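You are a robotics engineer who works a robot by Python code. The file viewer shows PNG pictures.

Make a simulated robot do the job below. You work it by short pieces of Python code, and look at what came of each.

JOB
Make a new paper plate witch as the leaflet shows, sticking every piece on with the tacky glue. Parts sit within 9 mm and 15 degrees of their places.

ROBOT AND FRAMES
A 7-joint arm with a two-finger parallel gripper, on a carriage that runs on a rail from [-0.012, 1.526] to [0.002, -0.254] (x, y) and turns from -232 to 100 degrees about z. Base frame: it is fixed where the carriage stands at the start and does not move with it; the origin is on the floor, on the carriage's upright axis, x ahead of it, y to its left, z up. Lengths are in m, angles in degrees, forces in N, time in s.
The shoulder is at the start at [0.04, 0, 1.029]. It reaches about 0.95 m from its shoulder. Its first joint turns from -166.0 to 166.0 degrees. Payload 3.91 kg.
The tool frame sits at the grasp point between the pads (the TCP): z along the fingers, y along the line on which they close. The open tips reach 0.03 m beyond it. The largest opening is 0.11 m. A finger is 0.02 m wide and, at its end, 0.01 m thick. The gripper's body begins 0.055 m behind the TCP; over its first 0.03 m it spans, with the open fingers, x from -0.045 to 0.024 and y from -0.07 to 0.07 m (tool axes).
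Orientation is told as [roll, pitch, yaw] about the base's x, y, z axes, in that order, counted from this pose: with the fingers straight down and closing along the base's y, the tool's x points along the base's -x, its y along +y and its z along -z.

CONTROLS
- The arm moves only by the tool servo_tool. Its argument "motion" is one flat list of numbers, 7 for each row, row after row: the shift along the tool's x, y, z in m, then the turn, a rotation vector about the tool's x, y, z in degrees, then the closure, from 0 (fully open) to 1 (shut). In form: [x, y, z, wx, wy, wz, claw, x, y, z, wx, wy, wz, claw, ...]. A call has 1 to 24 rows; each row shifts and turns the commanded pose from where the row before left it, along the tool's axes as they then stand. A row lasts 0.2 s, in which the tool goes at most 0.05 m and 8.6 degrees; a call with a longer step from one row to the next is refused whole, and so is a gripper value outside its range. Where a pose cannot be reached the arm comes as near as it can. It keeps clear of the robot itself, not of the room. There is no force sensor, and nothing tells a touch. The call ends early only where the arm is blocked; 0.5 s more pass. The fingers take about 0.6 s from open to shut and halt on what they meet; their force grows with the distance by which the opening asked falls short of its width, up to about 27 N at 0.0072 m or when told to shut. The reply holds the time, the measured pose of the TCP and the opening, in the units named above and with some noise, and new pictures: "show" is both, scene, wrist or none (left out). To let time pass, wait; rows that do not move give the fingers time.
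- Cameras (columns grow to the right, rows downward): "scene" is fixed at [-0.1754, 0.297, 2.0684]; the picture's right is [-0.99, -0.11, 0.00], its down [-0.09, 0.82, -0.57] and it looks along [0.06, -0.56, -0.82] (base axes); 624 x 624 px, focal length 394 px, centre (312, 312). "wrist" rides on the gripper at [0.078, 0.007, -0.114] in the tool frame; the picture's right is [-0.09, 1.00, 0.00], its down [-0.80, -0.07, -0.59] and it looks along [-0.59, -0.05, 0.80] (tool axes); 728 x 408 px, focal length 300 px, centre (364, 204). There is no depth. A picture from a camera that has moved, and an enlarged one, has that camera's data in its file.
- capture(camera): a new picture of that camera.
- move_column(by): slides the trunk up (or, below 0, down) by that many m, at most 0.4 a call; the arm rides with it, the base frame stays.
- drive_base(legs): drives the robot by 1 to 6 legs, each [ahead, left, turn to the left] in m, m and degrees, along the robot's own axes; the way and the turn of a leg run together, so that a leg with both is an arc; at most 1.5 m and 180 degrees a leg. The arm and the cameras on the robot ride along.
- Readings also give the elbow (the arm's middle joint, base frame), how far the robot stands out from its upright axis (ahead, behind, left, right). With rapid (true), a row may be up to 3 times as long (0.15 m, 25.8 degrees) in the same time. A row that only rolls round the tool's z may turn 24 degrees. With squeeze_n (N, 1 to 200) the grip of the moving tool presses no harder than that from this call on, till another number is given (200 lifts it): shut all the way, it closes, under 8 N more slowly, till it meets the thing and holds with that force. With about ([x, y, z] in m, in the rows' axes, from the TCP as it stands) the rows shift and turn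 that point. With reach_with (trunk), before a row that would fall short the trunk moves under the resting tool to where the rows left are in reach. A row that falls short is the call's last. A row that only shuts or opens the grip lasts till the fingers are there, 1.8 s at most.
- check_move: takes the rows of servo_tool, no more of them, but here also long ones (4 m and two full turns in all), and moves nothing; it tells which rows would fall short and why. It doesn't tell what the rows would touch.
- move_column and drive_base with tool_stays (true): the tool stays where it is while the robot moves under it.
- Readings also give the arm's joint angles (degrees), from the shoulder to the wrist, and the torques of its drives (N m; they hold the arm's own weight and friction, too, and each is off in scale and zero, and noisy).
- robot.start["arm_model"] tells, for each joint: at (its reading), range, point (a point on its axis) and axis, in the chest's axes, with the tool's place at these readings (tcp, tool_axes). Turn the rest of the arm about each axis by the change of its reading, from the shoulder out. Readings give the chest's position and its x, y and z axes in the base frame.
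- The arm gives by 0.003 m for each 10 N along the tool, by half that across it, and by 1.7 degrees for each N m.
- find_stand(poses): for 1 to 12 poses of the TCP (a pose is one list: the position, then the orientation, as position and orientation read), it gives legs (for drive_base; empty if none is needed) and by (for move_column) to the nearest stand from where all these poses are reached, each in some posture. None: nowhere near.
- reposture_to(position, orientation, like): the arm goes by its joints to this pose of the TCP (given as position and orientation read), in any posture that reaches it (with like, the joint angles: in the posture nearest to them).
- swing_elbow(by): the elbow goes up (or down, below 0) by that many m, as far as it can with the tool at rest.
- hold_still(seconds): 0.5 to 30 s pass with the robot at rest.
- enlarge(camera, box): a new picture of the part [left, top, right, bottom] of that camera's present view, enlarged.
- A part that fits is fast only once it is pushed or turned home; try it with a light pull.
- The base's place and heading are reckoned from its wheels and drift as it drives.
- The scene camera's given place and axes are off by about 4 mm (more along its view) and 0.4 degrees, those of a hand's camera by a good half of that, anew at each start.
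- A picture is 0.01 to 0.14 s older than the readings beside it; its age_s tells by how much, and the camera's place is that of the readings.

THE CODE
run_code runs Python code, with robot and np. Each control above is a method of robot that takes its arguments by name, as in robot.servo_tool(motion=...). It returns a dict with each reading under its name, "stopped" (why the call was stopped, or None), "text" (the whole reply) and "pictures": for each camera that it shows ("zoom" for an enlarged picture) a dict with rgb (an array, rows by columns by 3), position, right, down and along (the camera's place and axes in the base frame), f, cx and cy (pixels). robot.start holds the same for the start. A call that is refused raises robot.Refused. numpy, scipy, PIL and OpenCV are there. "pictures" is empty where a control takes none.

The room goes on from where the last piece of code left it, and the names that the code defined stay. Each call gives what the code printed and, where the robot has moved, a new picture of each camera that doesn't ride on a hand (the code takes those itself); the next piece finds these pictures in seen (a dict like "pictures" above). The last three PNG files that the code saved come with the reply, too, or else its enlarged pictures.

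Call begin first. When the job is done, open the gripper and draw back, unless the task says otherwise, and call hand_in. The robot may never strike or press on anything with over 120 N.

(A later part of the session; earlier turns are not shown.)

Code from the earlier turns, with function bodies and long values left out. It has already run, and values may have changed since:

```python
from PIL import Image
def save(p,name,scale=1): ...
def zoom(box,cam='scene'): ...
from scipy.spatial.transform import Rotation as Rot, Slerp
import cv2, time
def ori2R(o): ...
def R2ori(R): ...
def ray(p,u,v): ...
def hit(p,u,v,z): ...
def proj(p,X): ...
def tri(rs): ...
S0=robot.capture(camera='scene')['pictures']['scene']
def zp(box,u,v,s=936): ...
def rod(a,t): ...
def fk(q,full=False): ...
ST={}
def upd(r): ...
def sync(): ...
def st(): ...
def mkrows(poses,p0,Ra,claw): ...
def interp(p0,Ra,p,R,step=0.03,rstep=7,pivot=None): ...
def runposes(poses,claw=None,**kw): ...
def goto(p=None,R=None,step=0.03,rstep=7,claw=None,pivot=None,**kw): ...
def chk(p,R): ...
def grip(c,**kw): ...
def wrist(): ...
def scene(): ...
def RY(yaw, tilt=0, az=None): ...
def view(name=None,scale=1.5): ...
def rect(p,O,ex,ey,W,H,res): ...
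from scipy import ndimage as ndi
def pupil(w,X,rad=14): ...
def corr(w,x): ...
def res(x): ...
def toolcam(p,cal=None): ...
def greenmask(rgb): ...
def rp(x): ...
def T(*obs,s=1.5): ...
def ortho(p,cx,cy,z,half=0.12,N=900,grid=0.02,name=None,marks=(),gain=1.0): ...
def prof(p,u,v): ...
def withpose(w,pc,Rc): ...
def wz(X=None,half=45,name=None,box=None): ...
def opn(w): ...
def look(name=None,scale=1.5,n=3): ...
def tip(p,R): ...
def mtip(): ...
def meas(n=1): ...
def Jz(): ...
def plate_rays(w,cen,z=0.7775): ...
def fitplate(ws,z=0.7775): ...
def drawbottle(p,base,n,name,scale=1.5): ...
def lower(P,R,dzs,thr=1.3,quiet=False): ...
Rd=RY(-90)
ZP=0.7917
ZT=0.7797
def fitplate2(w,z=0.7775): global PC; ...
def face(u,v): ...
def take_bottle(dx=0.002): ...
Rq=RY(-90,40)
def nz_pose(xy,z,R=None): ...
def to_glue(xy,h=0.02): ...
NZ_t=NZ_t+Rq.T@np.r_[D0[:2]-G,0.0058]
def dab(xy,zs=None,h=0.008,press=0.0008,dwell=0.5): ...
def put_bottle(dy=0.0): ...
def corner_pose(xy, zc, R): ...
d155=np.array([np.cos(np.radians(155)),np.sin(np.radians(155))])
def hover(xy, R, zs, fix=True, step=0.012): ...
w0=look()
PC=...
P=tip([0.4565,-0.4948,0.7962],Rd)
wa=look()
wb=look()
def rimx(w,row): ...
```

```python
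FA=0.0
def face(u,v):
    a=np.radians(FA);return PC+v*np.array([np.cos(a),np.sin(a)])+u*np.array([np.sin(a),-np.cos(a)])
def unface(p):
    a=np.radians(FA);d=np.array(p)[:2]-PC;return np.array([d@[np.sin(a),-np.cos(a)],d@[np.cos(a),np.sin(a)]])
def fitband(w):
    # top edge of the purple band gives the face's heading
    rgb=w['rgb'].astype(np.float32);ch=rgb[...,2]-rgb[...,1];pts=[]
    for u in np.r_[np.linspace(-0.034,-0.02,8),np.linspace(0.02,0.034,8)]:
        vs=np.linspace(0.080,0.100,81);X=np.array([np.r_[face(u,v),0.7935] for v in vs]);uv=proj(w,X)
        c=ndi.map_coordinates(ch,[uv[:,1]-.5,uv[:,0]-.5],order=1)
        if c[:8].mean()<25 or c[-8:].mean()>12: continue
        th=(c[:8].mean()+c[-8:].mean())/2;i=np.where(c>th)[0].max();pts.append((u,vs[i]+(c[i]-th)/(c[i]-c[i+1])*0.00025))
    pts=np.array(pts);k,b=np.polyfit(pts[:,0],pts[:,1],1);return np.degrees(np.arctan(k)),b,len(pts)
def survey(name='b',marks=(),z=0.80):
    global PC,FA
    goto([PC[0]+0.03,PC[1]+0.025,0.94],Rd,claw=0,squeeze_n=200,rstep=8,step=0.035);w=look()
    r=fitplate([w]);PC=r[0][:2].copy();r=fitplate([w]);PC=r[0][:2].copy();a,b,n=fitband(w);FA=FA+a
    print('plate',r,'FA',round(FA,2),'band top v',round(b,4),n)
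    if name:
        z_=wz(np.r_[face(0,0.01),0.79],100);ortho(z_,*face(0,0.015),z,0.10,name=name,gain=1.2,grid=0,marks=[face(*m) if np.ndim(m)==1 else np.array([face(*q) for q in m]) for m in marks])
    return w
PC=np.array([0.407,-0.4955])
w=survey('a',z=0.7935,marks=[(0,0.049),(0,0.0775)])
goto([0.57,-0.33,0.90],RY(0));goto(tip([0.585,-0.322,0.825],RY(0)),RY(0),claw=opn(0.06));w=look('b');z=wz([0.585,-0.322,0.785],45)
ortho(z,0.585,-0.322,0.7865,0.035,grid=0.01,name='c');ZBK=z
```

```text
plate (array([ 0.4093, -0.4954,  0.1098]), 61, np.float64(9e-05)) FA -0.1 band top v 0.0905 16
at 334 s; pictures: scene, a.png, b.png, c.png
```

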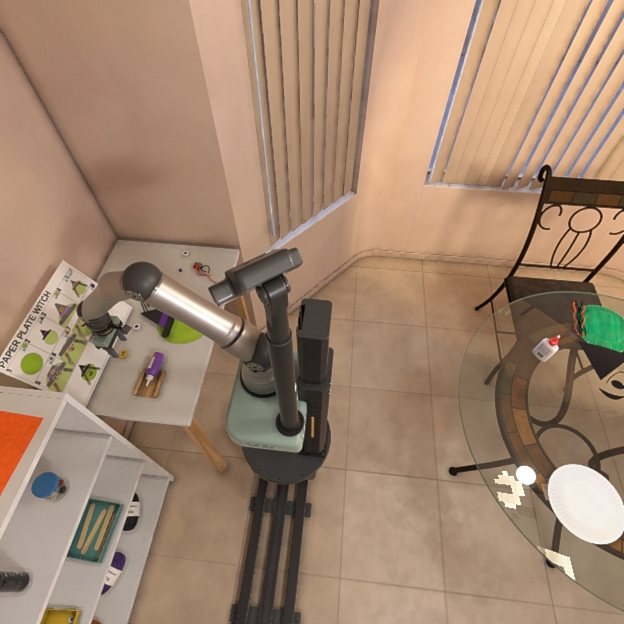

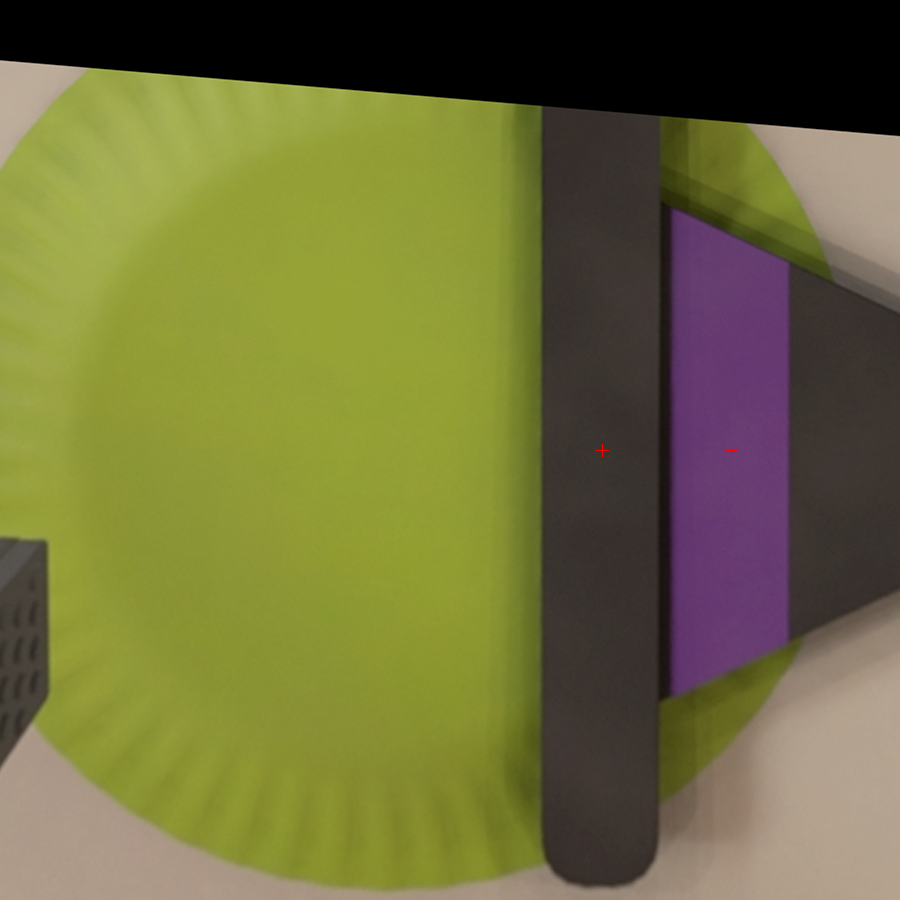

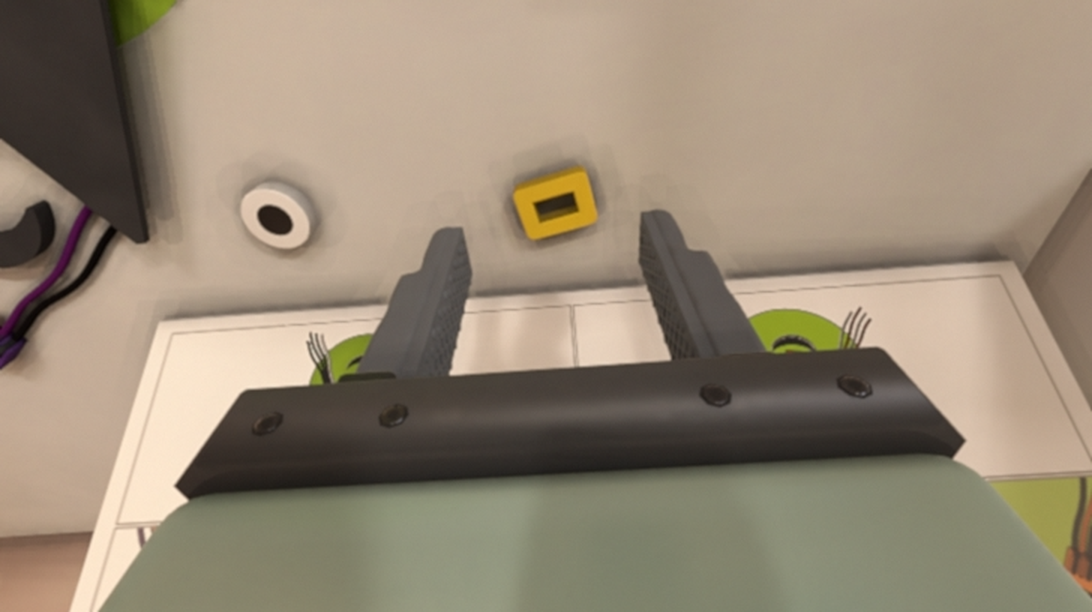

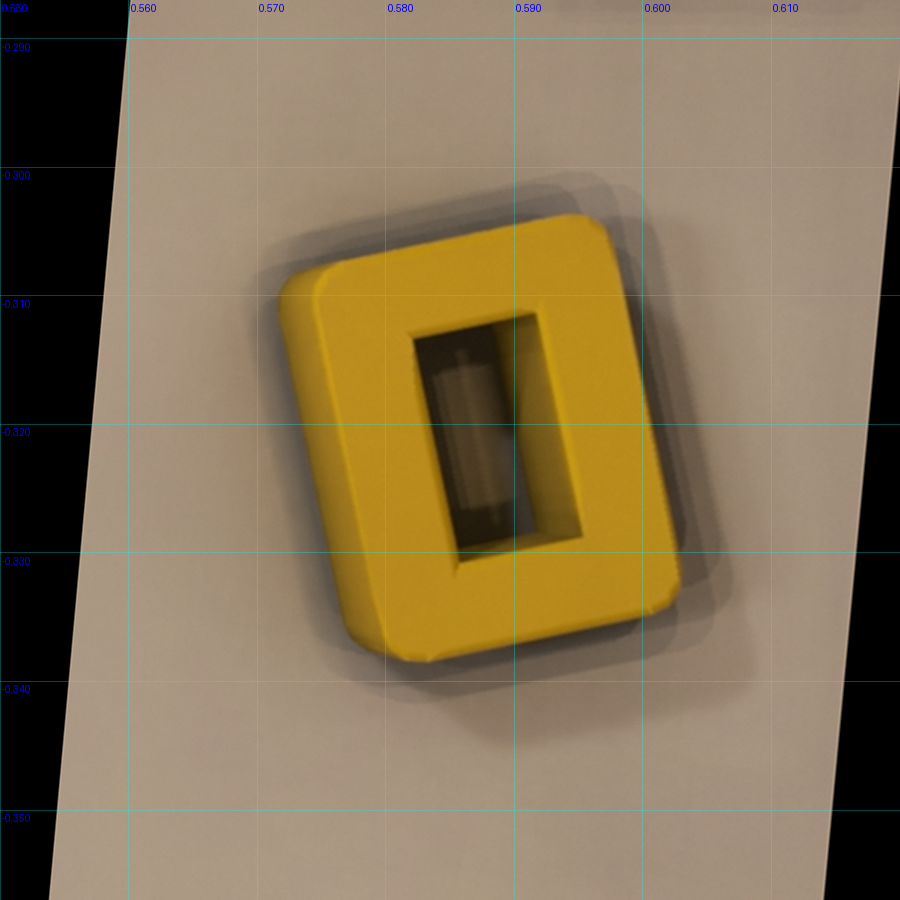

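```python
def nozzle_px(z):
    h=cv2.cvtColor(z['rgb'],cv2.COLOR_RGB2HSV).astype(float);s=ndi.gaussian_filter(h[...,1],1.0)
    m=s<85;m[:,:300]=0;m[:,430:]=0;m[260:]=0
    m=ndi.binary_opening(m,iterations=2);lab,n=ndi.label(m);l=np.bincount(lab[235:245,330:400].ravel())[1:].argmax()+1
    ys,xs=np.where(lab==l);y0=ys.min();return xs[ys<y0+8].mean()+0.5,y0+7.0
def take_bottle2():
    global NZ_t
    z=take_bottle(0.001);u,v=nozzle_px(z)
    X=hit(z,u,v,ZNZ);NZ_t=z['tR'].T@(X-z['tp']);print('nozzle px',round(u,1),v,NZ_t,X,'open',ST['open']);return z
ZNZ=0.8064
goto([0.53,-0.33,0.90],RY(-45))
z=take_bottle2();save(z,'a.png',1);save(ST['w'],'b.png',1.5)
```

```text
nozzle px 355.0 103.0 [ 0.0609 -0.0003  0.0831] [ 0.4528 -0.2002  0.8064] open 0.0372
at 342 s; pictures: scene, a.png, b.png
```

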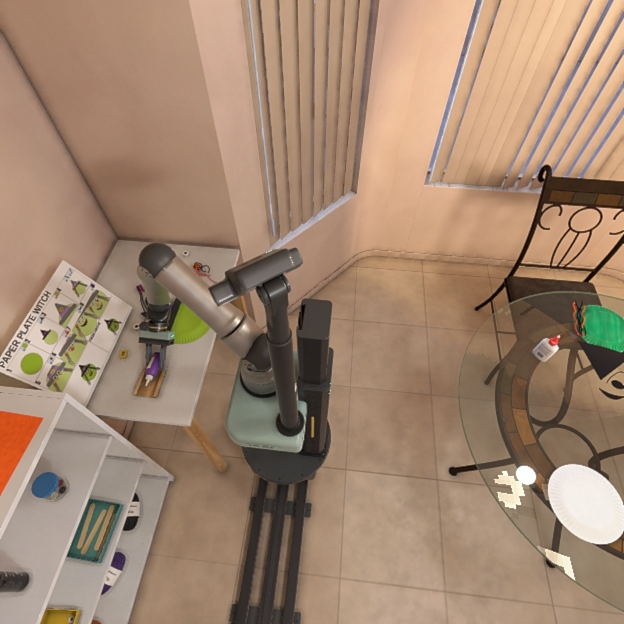

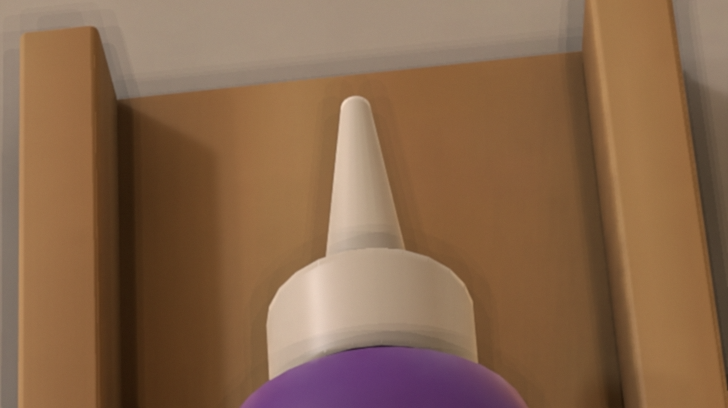

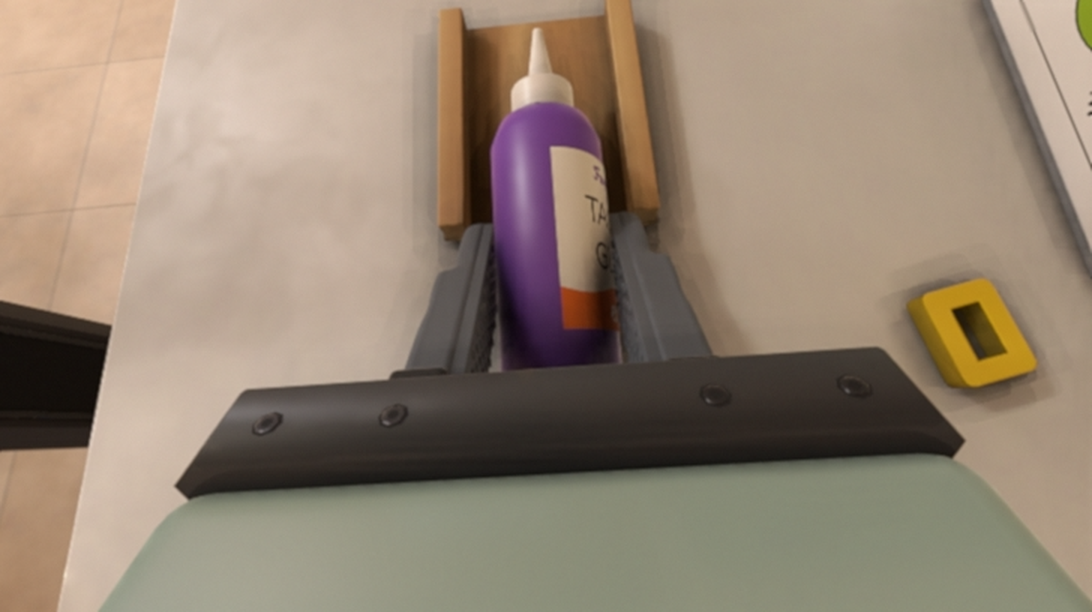

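```python
NZPX=nozzle_px(z)
def blobscore():
    z=zoom([320,0,400,80],'wrist');h=cv2.cvtColor(z['rgb'],cv2.COLOR_RGB2HSV).astype(float)
    u,v=int(NZPX[0]),int(NZPX[1]);sub=h[max(0,v-26):v+12,u-32:u+33];m=(sub[...,1]<95)&(sub[...,2]>80)
    m[26-8:,32-16:32+17]=False
    return int(m.sum()),z
def resync(es):
    e=np.mean(es,0);ST['cp']=ST['cp']+e;return e
def dab2(xy,zs,first=False):
    P=nz_pose(xy,zs)
    up=ST['cp'].copy();up[2]=max(up[2],P[2]+0.012)
    runposes(interp(ST['cp'],ST['cR'],up,Rq,0.01)+interp(up,Rq,P+[0,0,0.012],Rq,0.015))
    es=[]
    def nzerr(): meas();return ST['mp']+ST['mR']@NZ_t-(ST['cp']+ST['cR']@NZ_t)
    es.append(nzerr());goto(P+[0,0,0.006],Rq);es.append(nzerr());e=resync(es);t0=ST['tau'].copy();log=[]
    for dz in (0.003,0.0015,0.0,-0.0015,-0.003,-0.0045,-0.006):
        goto(P+[0,0,dz],Rq);s,z=blobscore();log.append((dz,s,round(ST['tau'][1]-t0[1],1),round(ST['tau'][3]-t0[3],1)))
        if s>250: break
        if ST['tau'][1]-t0[1]>2.0:
            upd(robot.hold_still(seconds=0.7));s,z=blobscore();log.append(s);break
    goto(P+[0,0,0.012],Rq,step=0.006)
    print('dab',unface(xy).round(4),'t',ST['t'],(e*1000).round(1),log);return z
ZB=ZP+0.004
G1,G2=face(-0.0122,0.0772),face(0.0122,0.0772)
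to_glue(G1,0.025);z1=dab2(G1,ZB);z2=dab2(G2,ZB)
Image.fromarray(np.vstack([z1['rgb'],z2['rgb']])).save('a.png')
goto(nz_pose(face(0,0.06)+[0,0.02],ZP+0.025),Rq,step=0.02);w=look();z=wz(box=[300,0,420,120]);ortho(z,*face(0,0.0772),0.7945,0.04,grid=0.01,name='b',marks=[G1,G2])
```

```text
dab [-0.0122  0.0772] t 350.7 [-0.5 -0.4 -0.5] [(0.003, 1499, np.float64(0.8), np.float64(-0.0))]
dab [0.0122 0.0772] t 353.3 [0.  0.3 0.1] [(0.003, 1433, np.float64(0.4), np.float64(-0.1))]
at 354 s; pictures: scene, a.png, b.png
```

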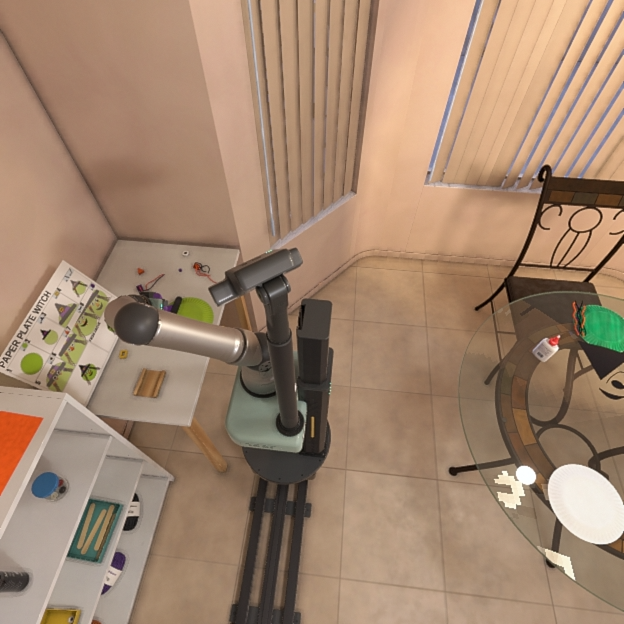

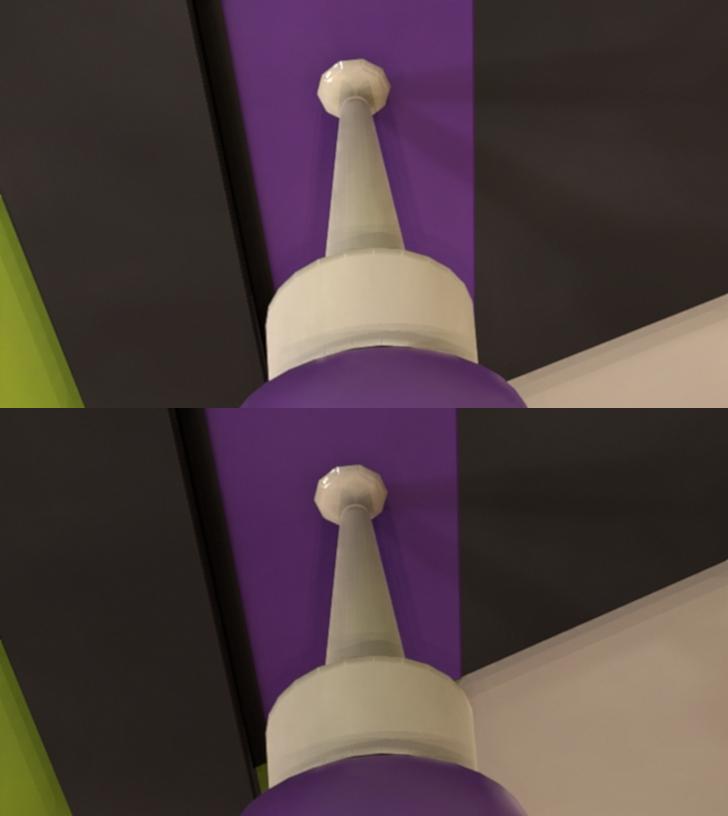

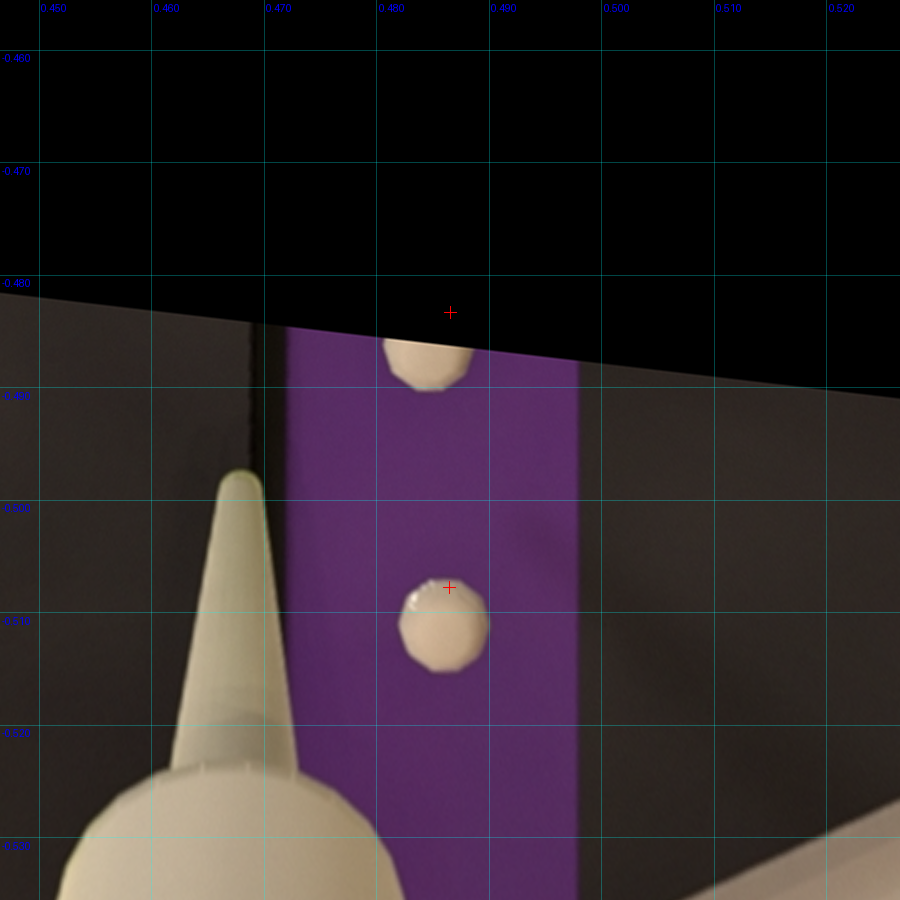

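```python
w=put_bottle();save(w,'a.png',1)
w=survey('b',z=0.7955,marks=[(-0.0122,0.0772),(0.0122,0.0772)])
def pick(xy,R,width,zg=None,force=8,slack=0.012,name=None,zs=None):
    zg=ZT+0.002 if zg is None else zg
    goto(tip([*xy,0.835],R),R,claw=opn(width+slack),squeeze_n=200,rstep=8,step=0.035)
    hover(xy,R,(0.81,0.80) if zs is None else zs)
    goto(tip([*xy,zg],R),R,step=0.006);look();za=wz(box=[305,95,425,215])
    grip(1.0,squeeze_n=force);upd(robot.hold_still(seconds=0.5));look();print('grasp',mtip(),'open',ST['open'],'t',ST['t']);ST['gz']=mtip()[2]
    goto(ST['cp']+[0,0,0.025],step=0.009);look();zb=wz(box=[305,95,425,215]);print('open',ST['open'])
    if name: Image.fromarray(np.vstack([za['rgb'],zb['rgb']])).save(name+'.png')
    return zb
zb=pick([0.5893,-0.321],RY(11.5),0.032,name='c')
```

```text
plate (array([ 0.4088, -0.495 ,  0.11  ]), 59, np.float64(0.0001)) FA -0.07 band top v 0.0909 16
err mm [[0.4, -0.4, 1.3], [0.6, -0.8, 0.8]] [ 0.4  -0.25  0.08]
grasp [ 0.5896 -0.3186  0.7806] open 0.0315 t 371.5
open 0.0315
at 373 s; pictures: scene, a.png, b.png, c.png
```

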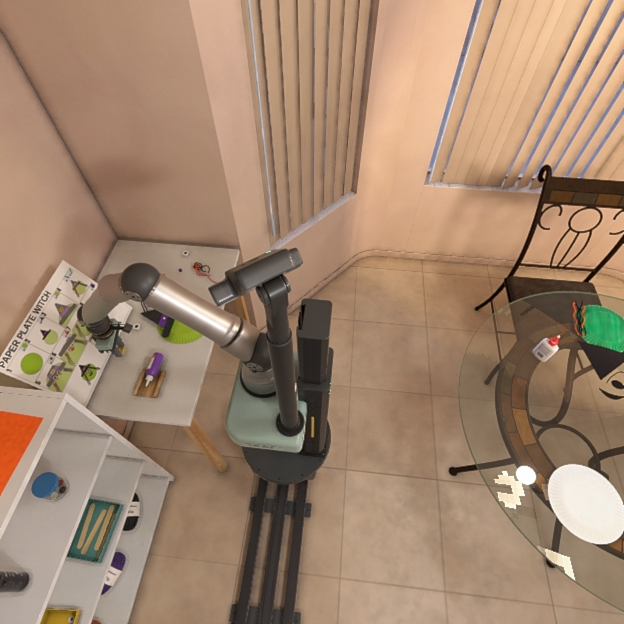

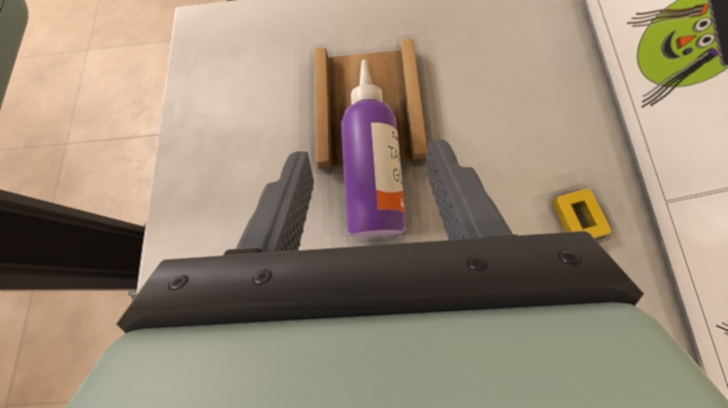

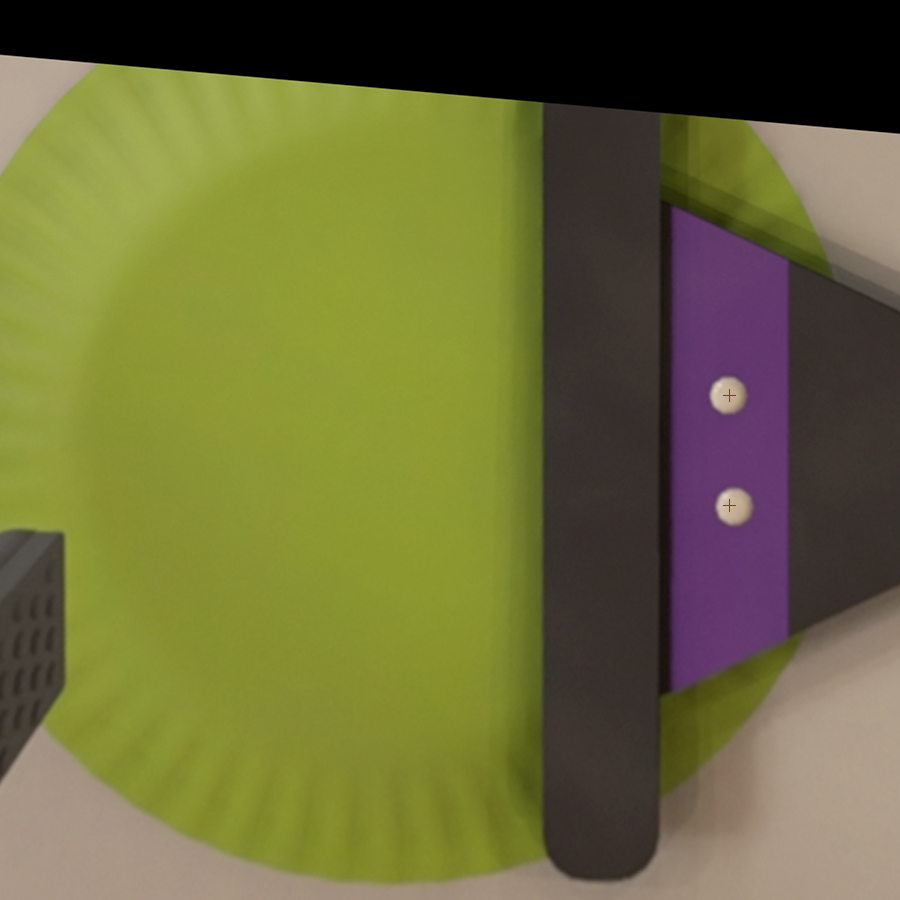

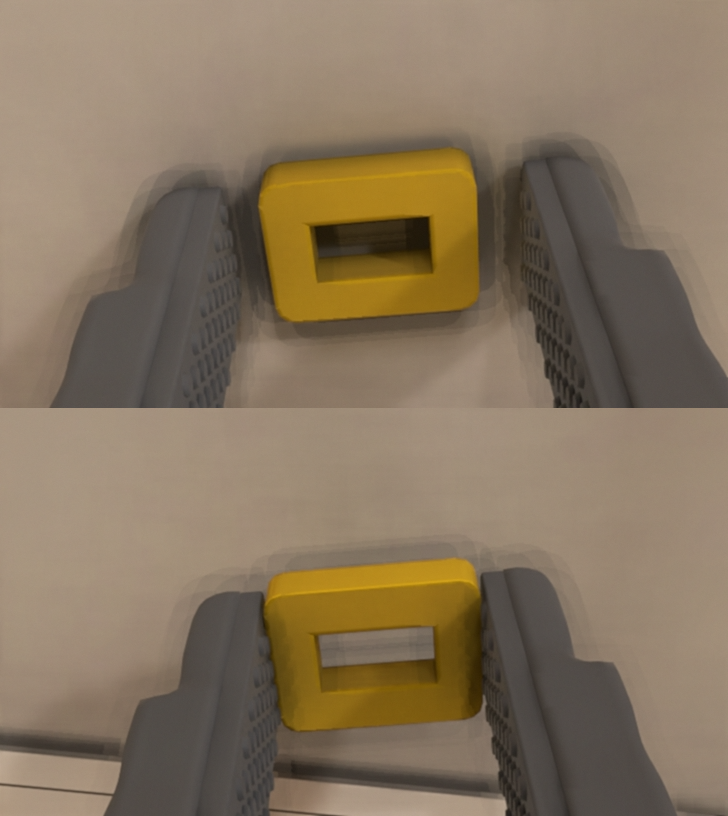

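```python
def place(xy,R,zs,width,press=0.002,hold=7,slack=0.005,name=None,approach=True):
    zc=zs+(ST['gz']-ZT)
    if approach:
        goto(tip([*(ST['cp']+0.03*ST['cR'][:,2])[:2],max(0.83,ST['cp'][2]-0.03)],ST['cR']),step=0.02)
        goto(tip([*xy,0.83],R),R,rstep=7,step=0.03)
    hover(xy,R,(zc+0.02,zc+0.013))
    goto(tip([*xy,zc+0.004],R),R,step=0.005);meas();t0=ST['tau'].copy();print('above',unface(mtip()).round(4),mtip()[2].round(4),t0)
    J=Jz()[:,2];zprev=None
    for dz in (0.0015,0,-0.001,-0.002,-0.003,-0.004,-0.005):
        goto(tip([*xy,zc+dz],R),R,step=0.002);meas();d=ST['tau']-t0;F=-(d[1]*J[1]+d[3]*J[3])/(J[1]**2+J[3]**2)
        print('  ',dz,mtip()[2].round(4),'F',round(F,1))
        if F>4.0 or (F>2.5 and mtip()[2]-(zc+dz)>press+0.0005): break
    upd(robot.hold_still(seconds=hold));look();za=wz(box=[305,95,425,215]);zm=mtip()[2];print('pressed',unface(mtip()).round(4),'t',ST['t'])
    goto(tip([*xy,zc+dz+0.0015],R),R);o=ST['open'];grip(opn(o+slack));upd(robot.hold_still(seconds=0.5));print('open',o,ST['open'])
    assert ST['open']>o+slack-0.0015
    goto(tip([*xy,zc+0.012],R),R,step=0.004);goto(tip([*xy,zc+0.03],R),R,step=0.01);look();zb=wz(box=[305,80,425,200])
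    if name: Image.fromarray(np.vstack([za['rgb'],zb['rgb']])).save(name+'.png')
PC=np.array([0.409,-0.4952])
place(face(0,0.0775),RY(FA),ZB,0.032,name='a')
w=survey('b',z=0.802,marks=[(0,0.0775)])
```

```text
err mm [[-0.6, -0.1, 0.2], [-0.1, 1.1, 1.3]] [-0.04 -0.1   0.04]
above [0.0004 0.0767] 0.7994 [ -0.18 -19.49  -0.23  -5.94   0.03  -0.03   0.06]
   0.0015 0.7981 F 0.0
   0 0.798 F 5.1
pressed [-0.0005  0.0768] t 385.1
open 0.0315 0.0364
plate (array([ 0.4085, -0.4955,  0.1095]), 60, np.float64(0.00011)) FA -0.17 band top v 0.0905 15
at 391 s; pictures: scene, a.png, b.png
```

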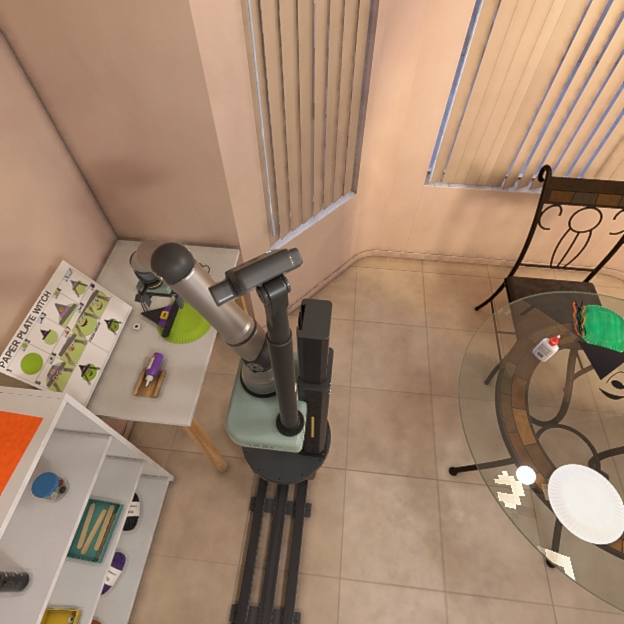

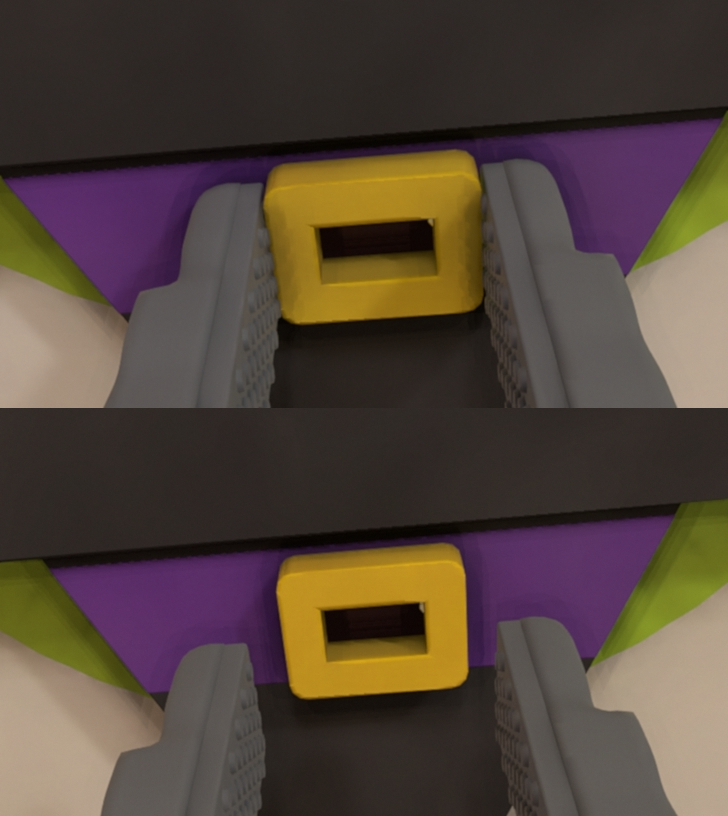

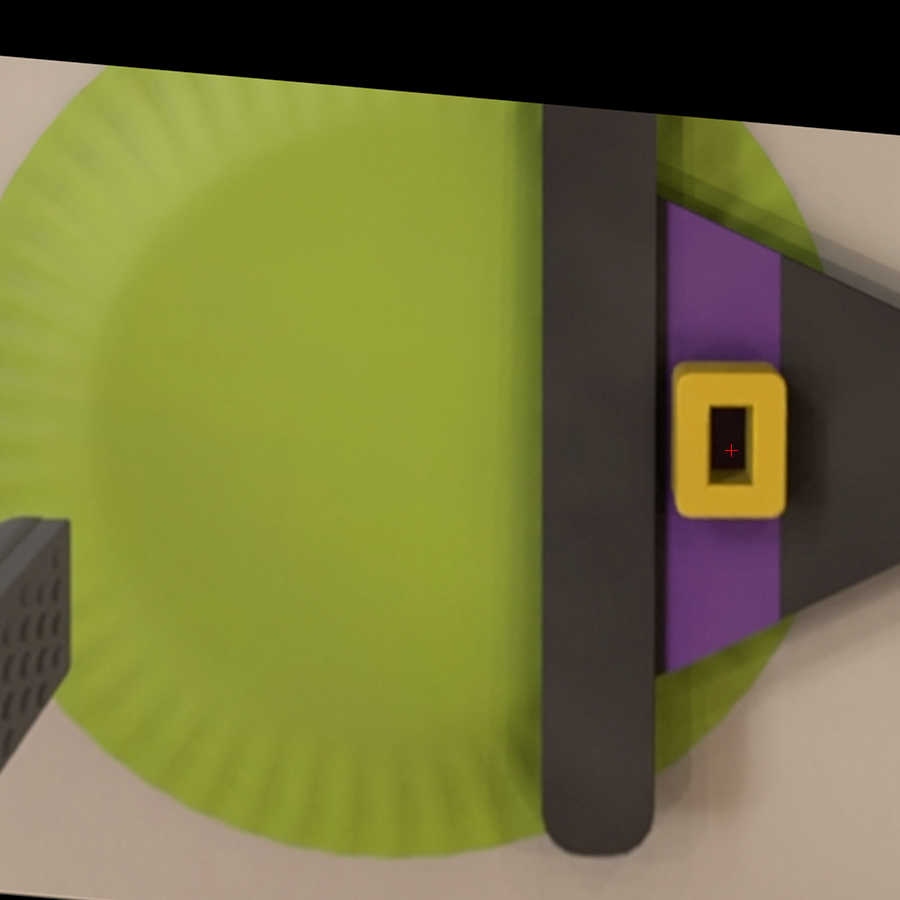

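```python
T_BUCKLE=378
SO=np.array([0.4395,-0.7655]);Rs=RY(-27.5)
goto([0.44,-0.65,0.92],RY(-55))
zb=pick(SO,Rs,0.02,zg=ZT+0.0045,slack=0.03,name='a')
goto(tip([0.43,-0.74,0.95],Rs),Rs,step=0.02);look('b')
```

```text
err mm [[0.0, 0.8, -0.8], [-0.5, 0.2, -1.0]] [-0.2   0.22  0.09]
grasp [ 0.4398 -0.7649  0.7851] open 0.0211 t 399.5
open 0.0211
at 403 s; pictures: scene, a.png, b.png
```

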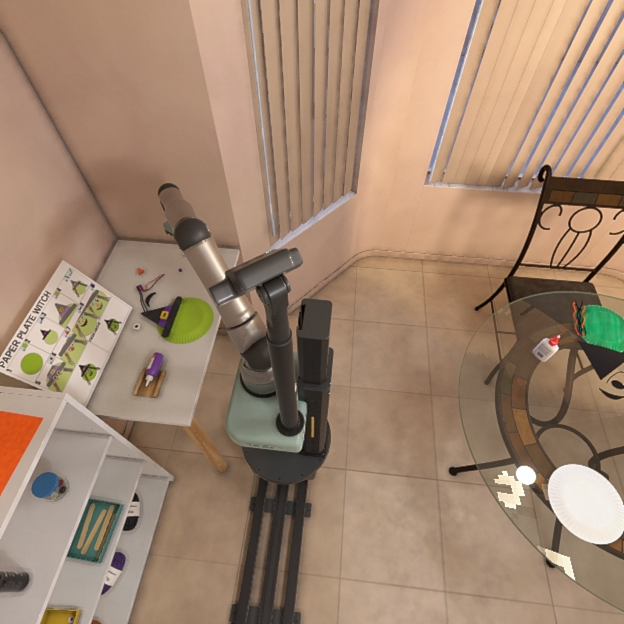

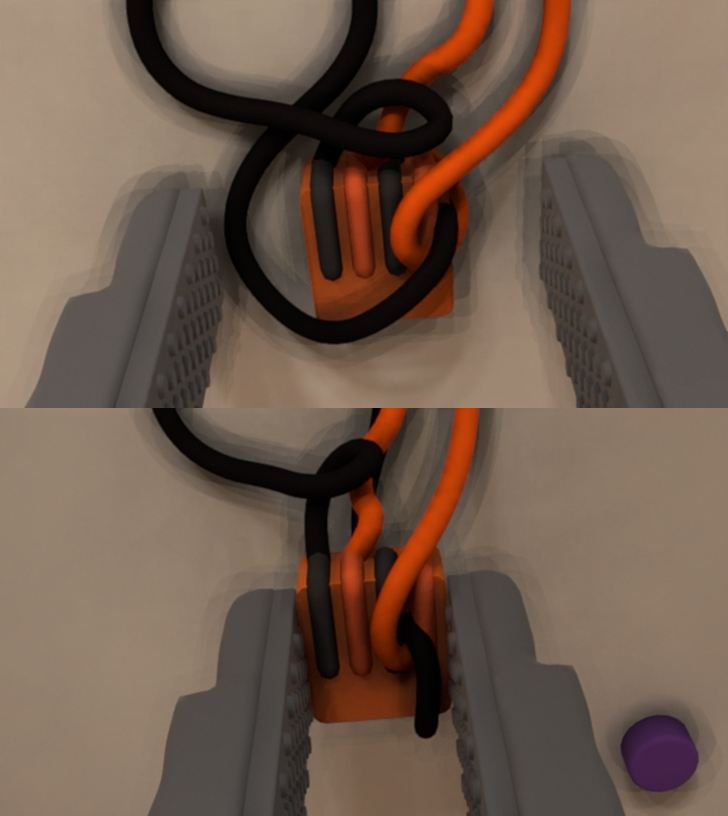

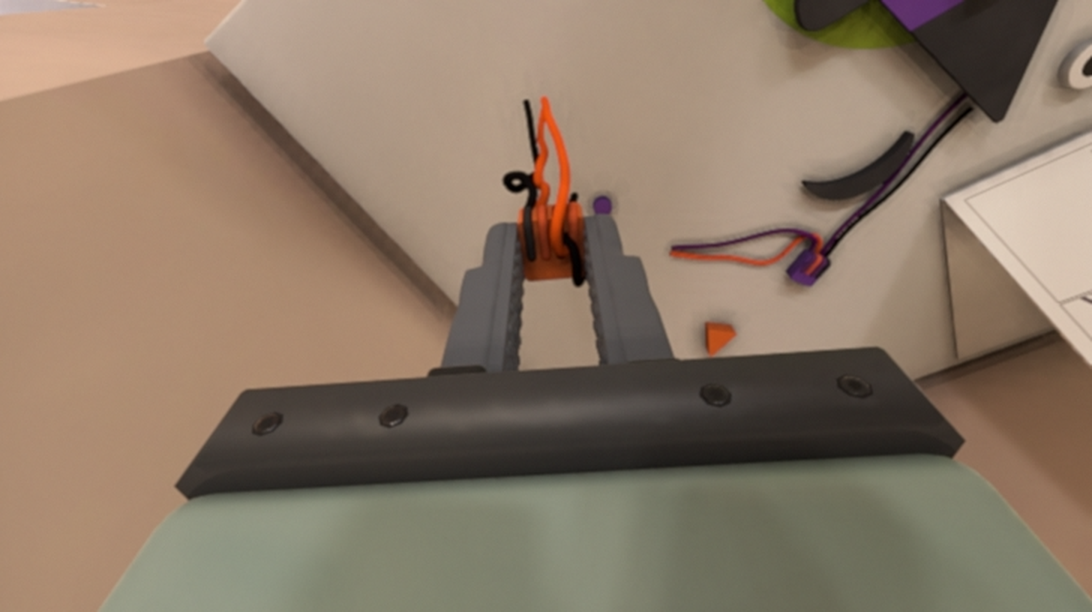

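```python
Rv=RY(-110,-35)
print(chk([0.42,-0.66,1.0],Rv))
goto([0.45,-0.68,1.0],RY(-90,-20),rstep=6);st();w=look('a')
t=mtip();c=proj(S0,t-[0,0,0.04]);save(zoom([int(c[0]-30),int(c[1]-30),int(c[0]+30),int(c[1]+30)]),'c.png',1.2)
```

```text
every row is in reach
t 407.5 p [ 0.4498 -0.6792  0.9986] ori [  0.   19.8 -90. ] open 0.0211 q [ 38.5  44.7 -21.5  67.1  25.8  88.2  28.7] err [-0.2  0.8 -1.4] 0.2
at 408 s; pictures: scene, a.png, c.png
```

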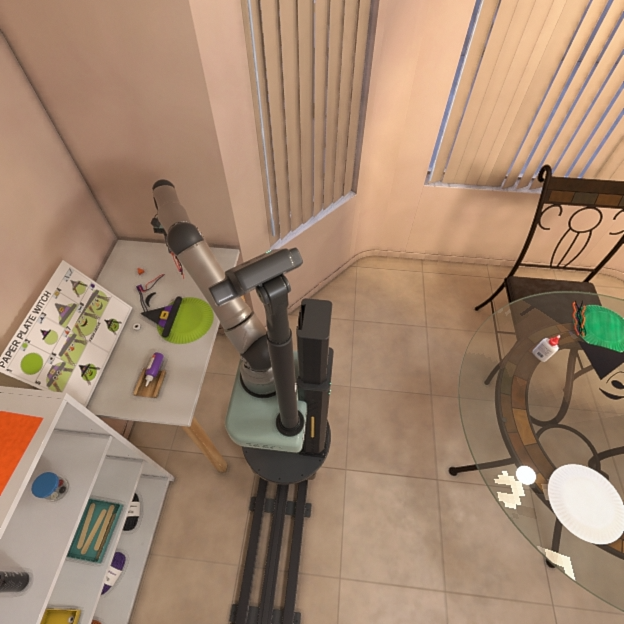

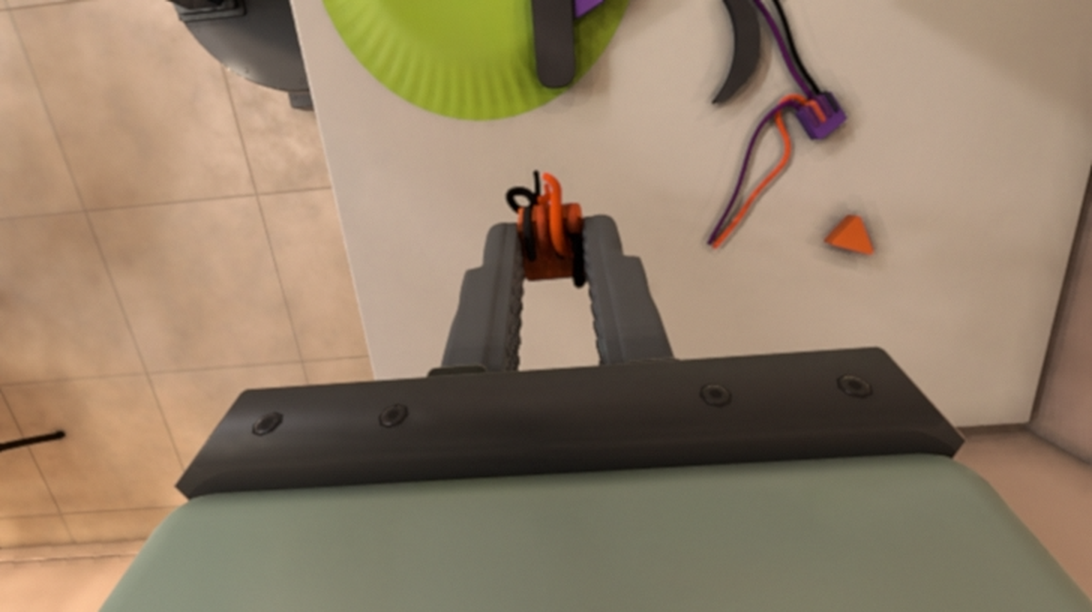

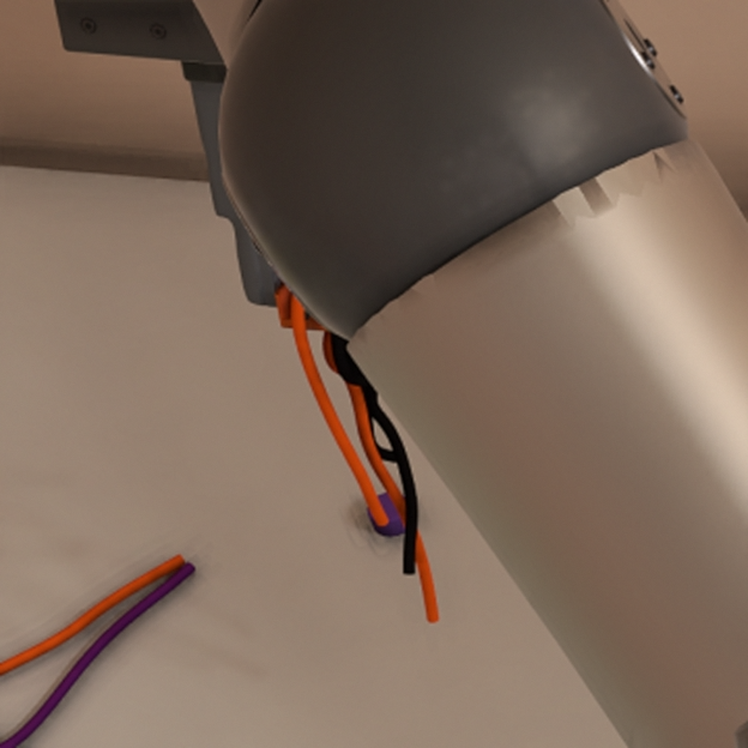

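```python
Rs=RY(-25);SO=np.array([0.43,-0.775]);d65=np.array([np.cos(np.radians(65)),np.sin(np.radians(65))])
goto(tip([*(SO+0.09*d65),0.93],Rs),Rs,rstep=6);upd(robot.hold_still(seconds=1.0))
goto(tip([*(SO+0.085*d65),0.885],Rs),Rs,step=0.012);goto(tip([*(SO+0.01*d65),0.805],Rs),Rs,step=0.012)
hover(SO,Rs,(0.798,0.792))
dz=lower(tip([*SO,ST['gz']],Rs),Rs,(0.004,0.0015,0,-0.001),thr=1.5)
goto(ST['cp']+[0,0,0.0007]);grip(opn(0.032));goto(tip([*SO,0.83],Rs),Rs,step=0.008,claw=opn(0.06));w=look('a');z=wz(np.r_[SO,0.785],80)
ortho(z,*SO,0.785,0.07,grid=0.01,name='c',gain=1.3)
```

```text
err mm [[0.1, 1.8, -0.4], [0.8, 1.2, -0.0]] [-0.02 -0.12  0.1 ]
0.004 [ 0.4308 -0.7757  0.7899] [ 0.7 -0.6  0.8] [ -0.08 -24.88  -1.12  -7.3   -0.01   0.09   0.09]
0.0015 [ 0.4304 -0.7756  0.7883] [ 0.3 -0.6  1.7] [ -0.13 -23.34  -1.11  -7.01   0.    -0.03   0.12]
at 422 s; pictures: scene, a.png, c.png
```

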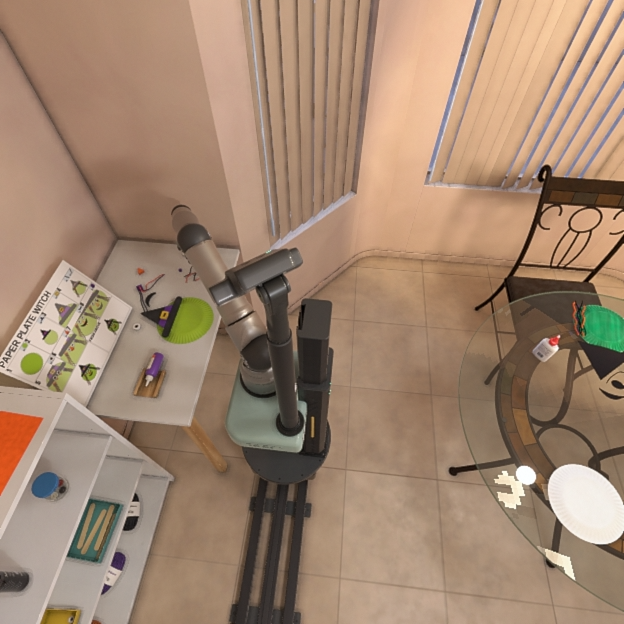

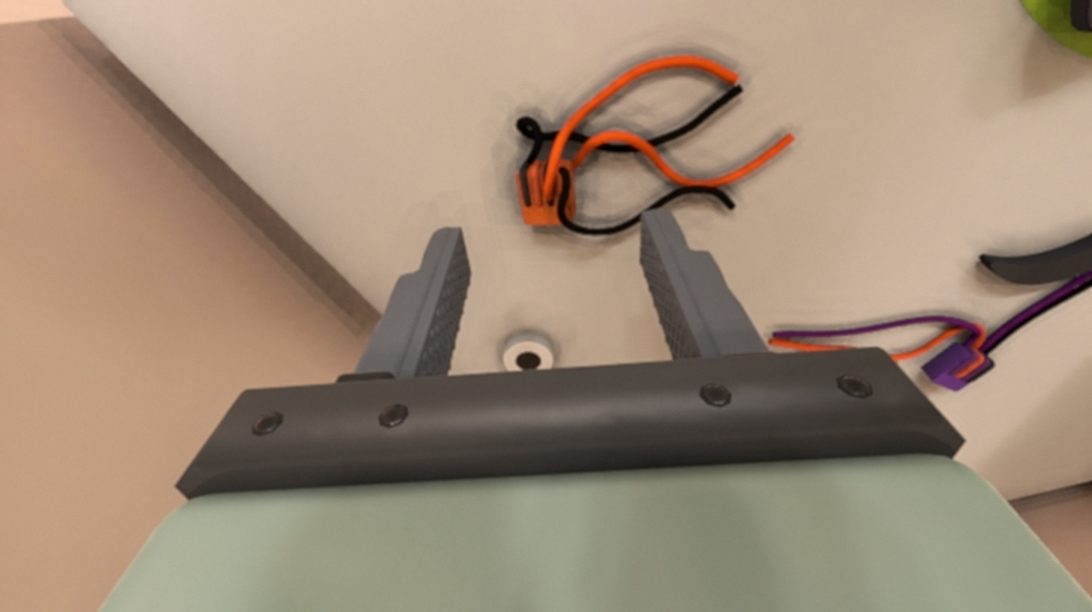

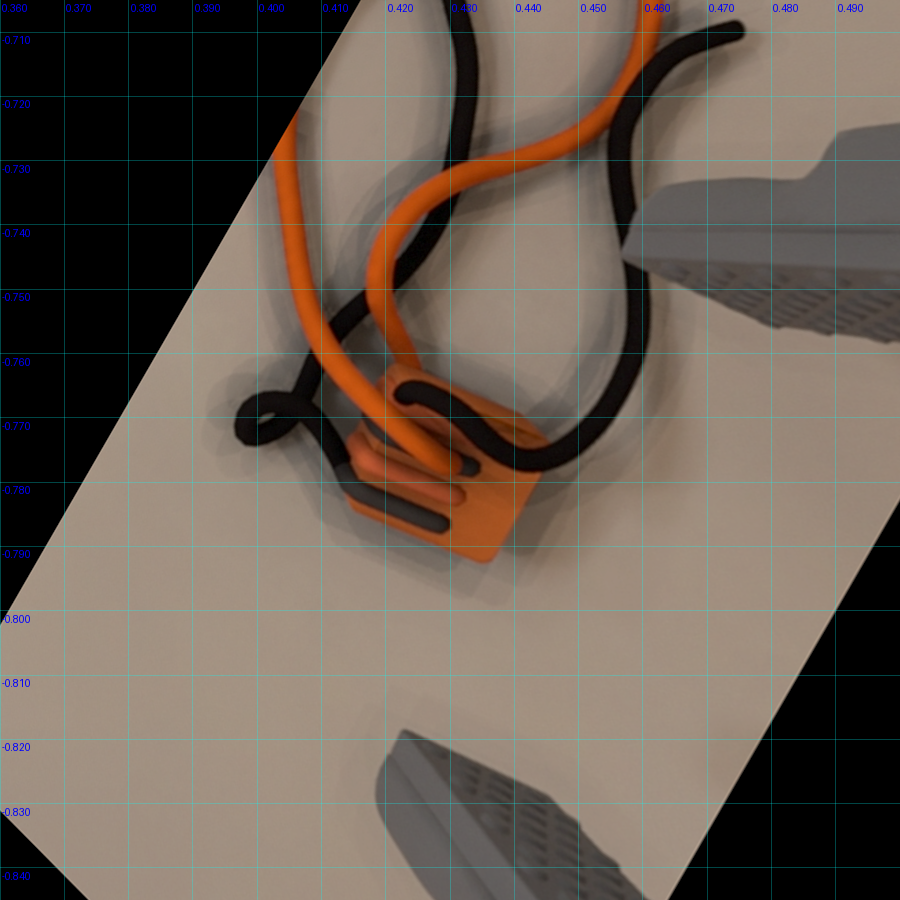

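```python
S1=SO+0.026*d65-0.045*d155
goto(tip([*S1,0.82],Rs),Rs,claw=1.0,squeeze_n=10);upd(robot.hold_still(seconds=1));hover(S1,Rs,(0.80,0.79))
dz=lower(tip([*S1,ZT],Rs),Rs,(0.005,0.003,0.002,0.001,0,-0.001,-0.002),thr=1.3);zt=mtip()[2];print(dz,zt)
zc=ZT+dz+0.002
goto(tip([*S1,zc],Rs),Rs);meas();print(mtip())
goto(tip([*(SO+0.026*d65+0.025*d155),zc],Rs),Rs,step=0.007);w=look();za=wz(box=[290,100,470,280])
goto(tip([*(SO+0.012*d65+0.075*d155),zc],Rs),Rs,step=0.007);w=look();zb=wz(box=[290,100,470,280])
Image.fromarray(np.vstack([za['rgb'],zb['rgb']])).save('a.png')
goto(ST['cp']+[0,0,0.02],step=0.008);goto(tip([*(SO+0.02*d155),0.85],Rs),Rs,claw=opn(0.07),squeeze_n=200);w=look('b')
```

```text
err mm [[0.8, -1.1, -0.6], [0.6, -0.6, 0.4]] [ 0.19  0.25 -0.07]
0.005 [ 0.4816 -0.77    0.7839] [-0.3  0.6 -0.8] [ -0.49 -26.52  -1.49  -7.32   0.03  -0.03   0.08]
0.003 [ 0.4819 -0.7701  0.7821] [ 0.   0.5 -0.6] [  0.02 -25.77  -1.27  -7.3    0.04  -0.04   0.06]
0.002 [ 0.4818 -0.7701  0.7819] [-0.1  0.5  0.2] [ -0.17 -26.01  -1.55  -7.36   0.01   0.05   0.1 ]
0.001 [ 0.4815 -0.7714  0.7801] [-0.4 -0.8 -0.6] [ -0.14 -25.59  -1.38  -7.3    0.    -0.01   0.08]
0 [ 0.4811 -0.7716  0.7799] [-0.8 -1.   0.2] [ -0.15 -25.59  -1.38  -7.69   0.     0.01   0.1 ]
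-0.001 [ 0.4811 -0.7715  0.7799] [-0.8 -1.   1.2] [ -0.27 -23.63  -1.32  -6.8   -0.01  -0.03   0.1 ]
-0.001 0.7799304574063592
[ 0.4811 -0.7715  0.7799]
at 437 s; pictures: scene, a.png, b.png
```

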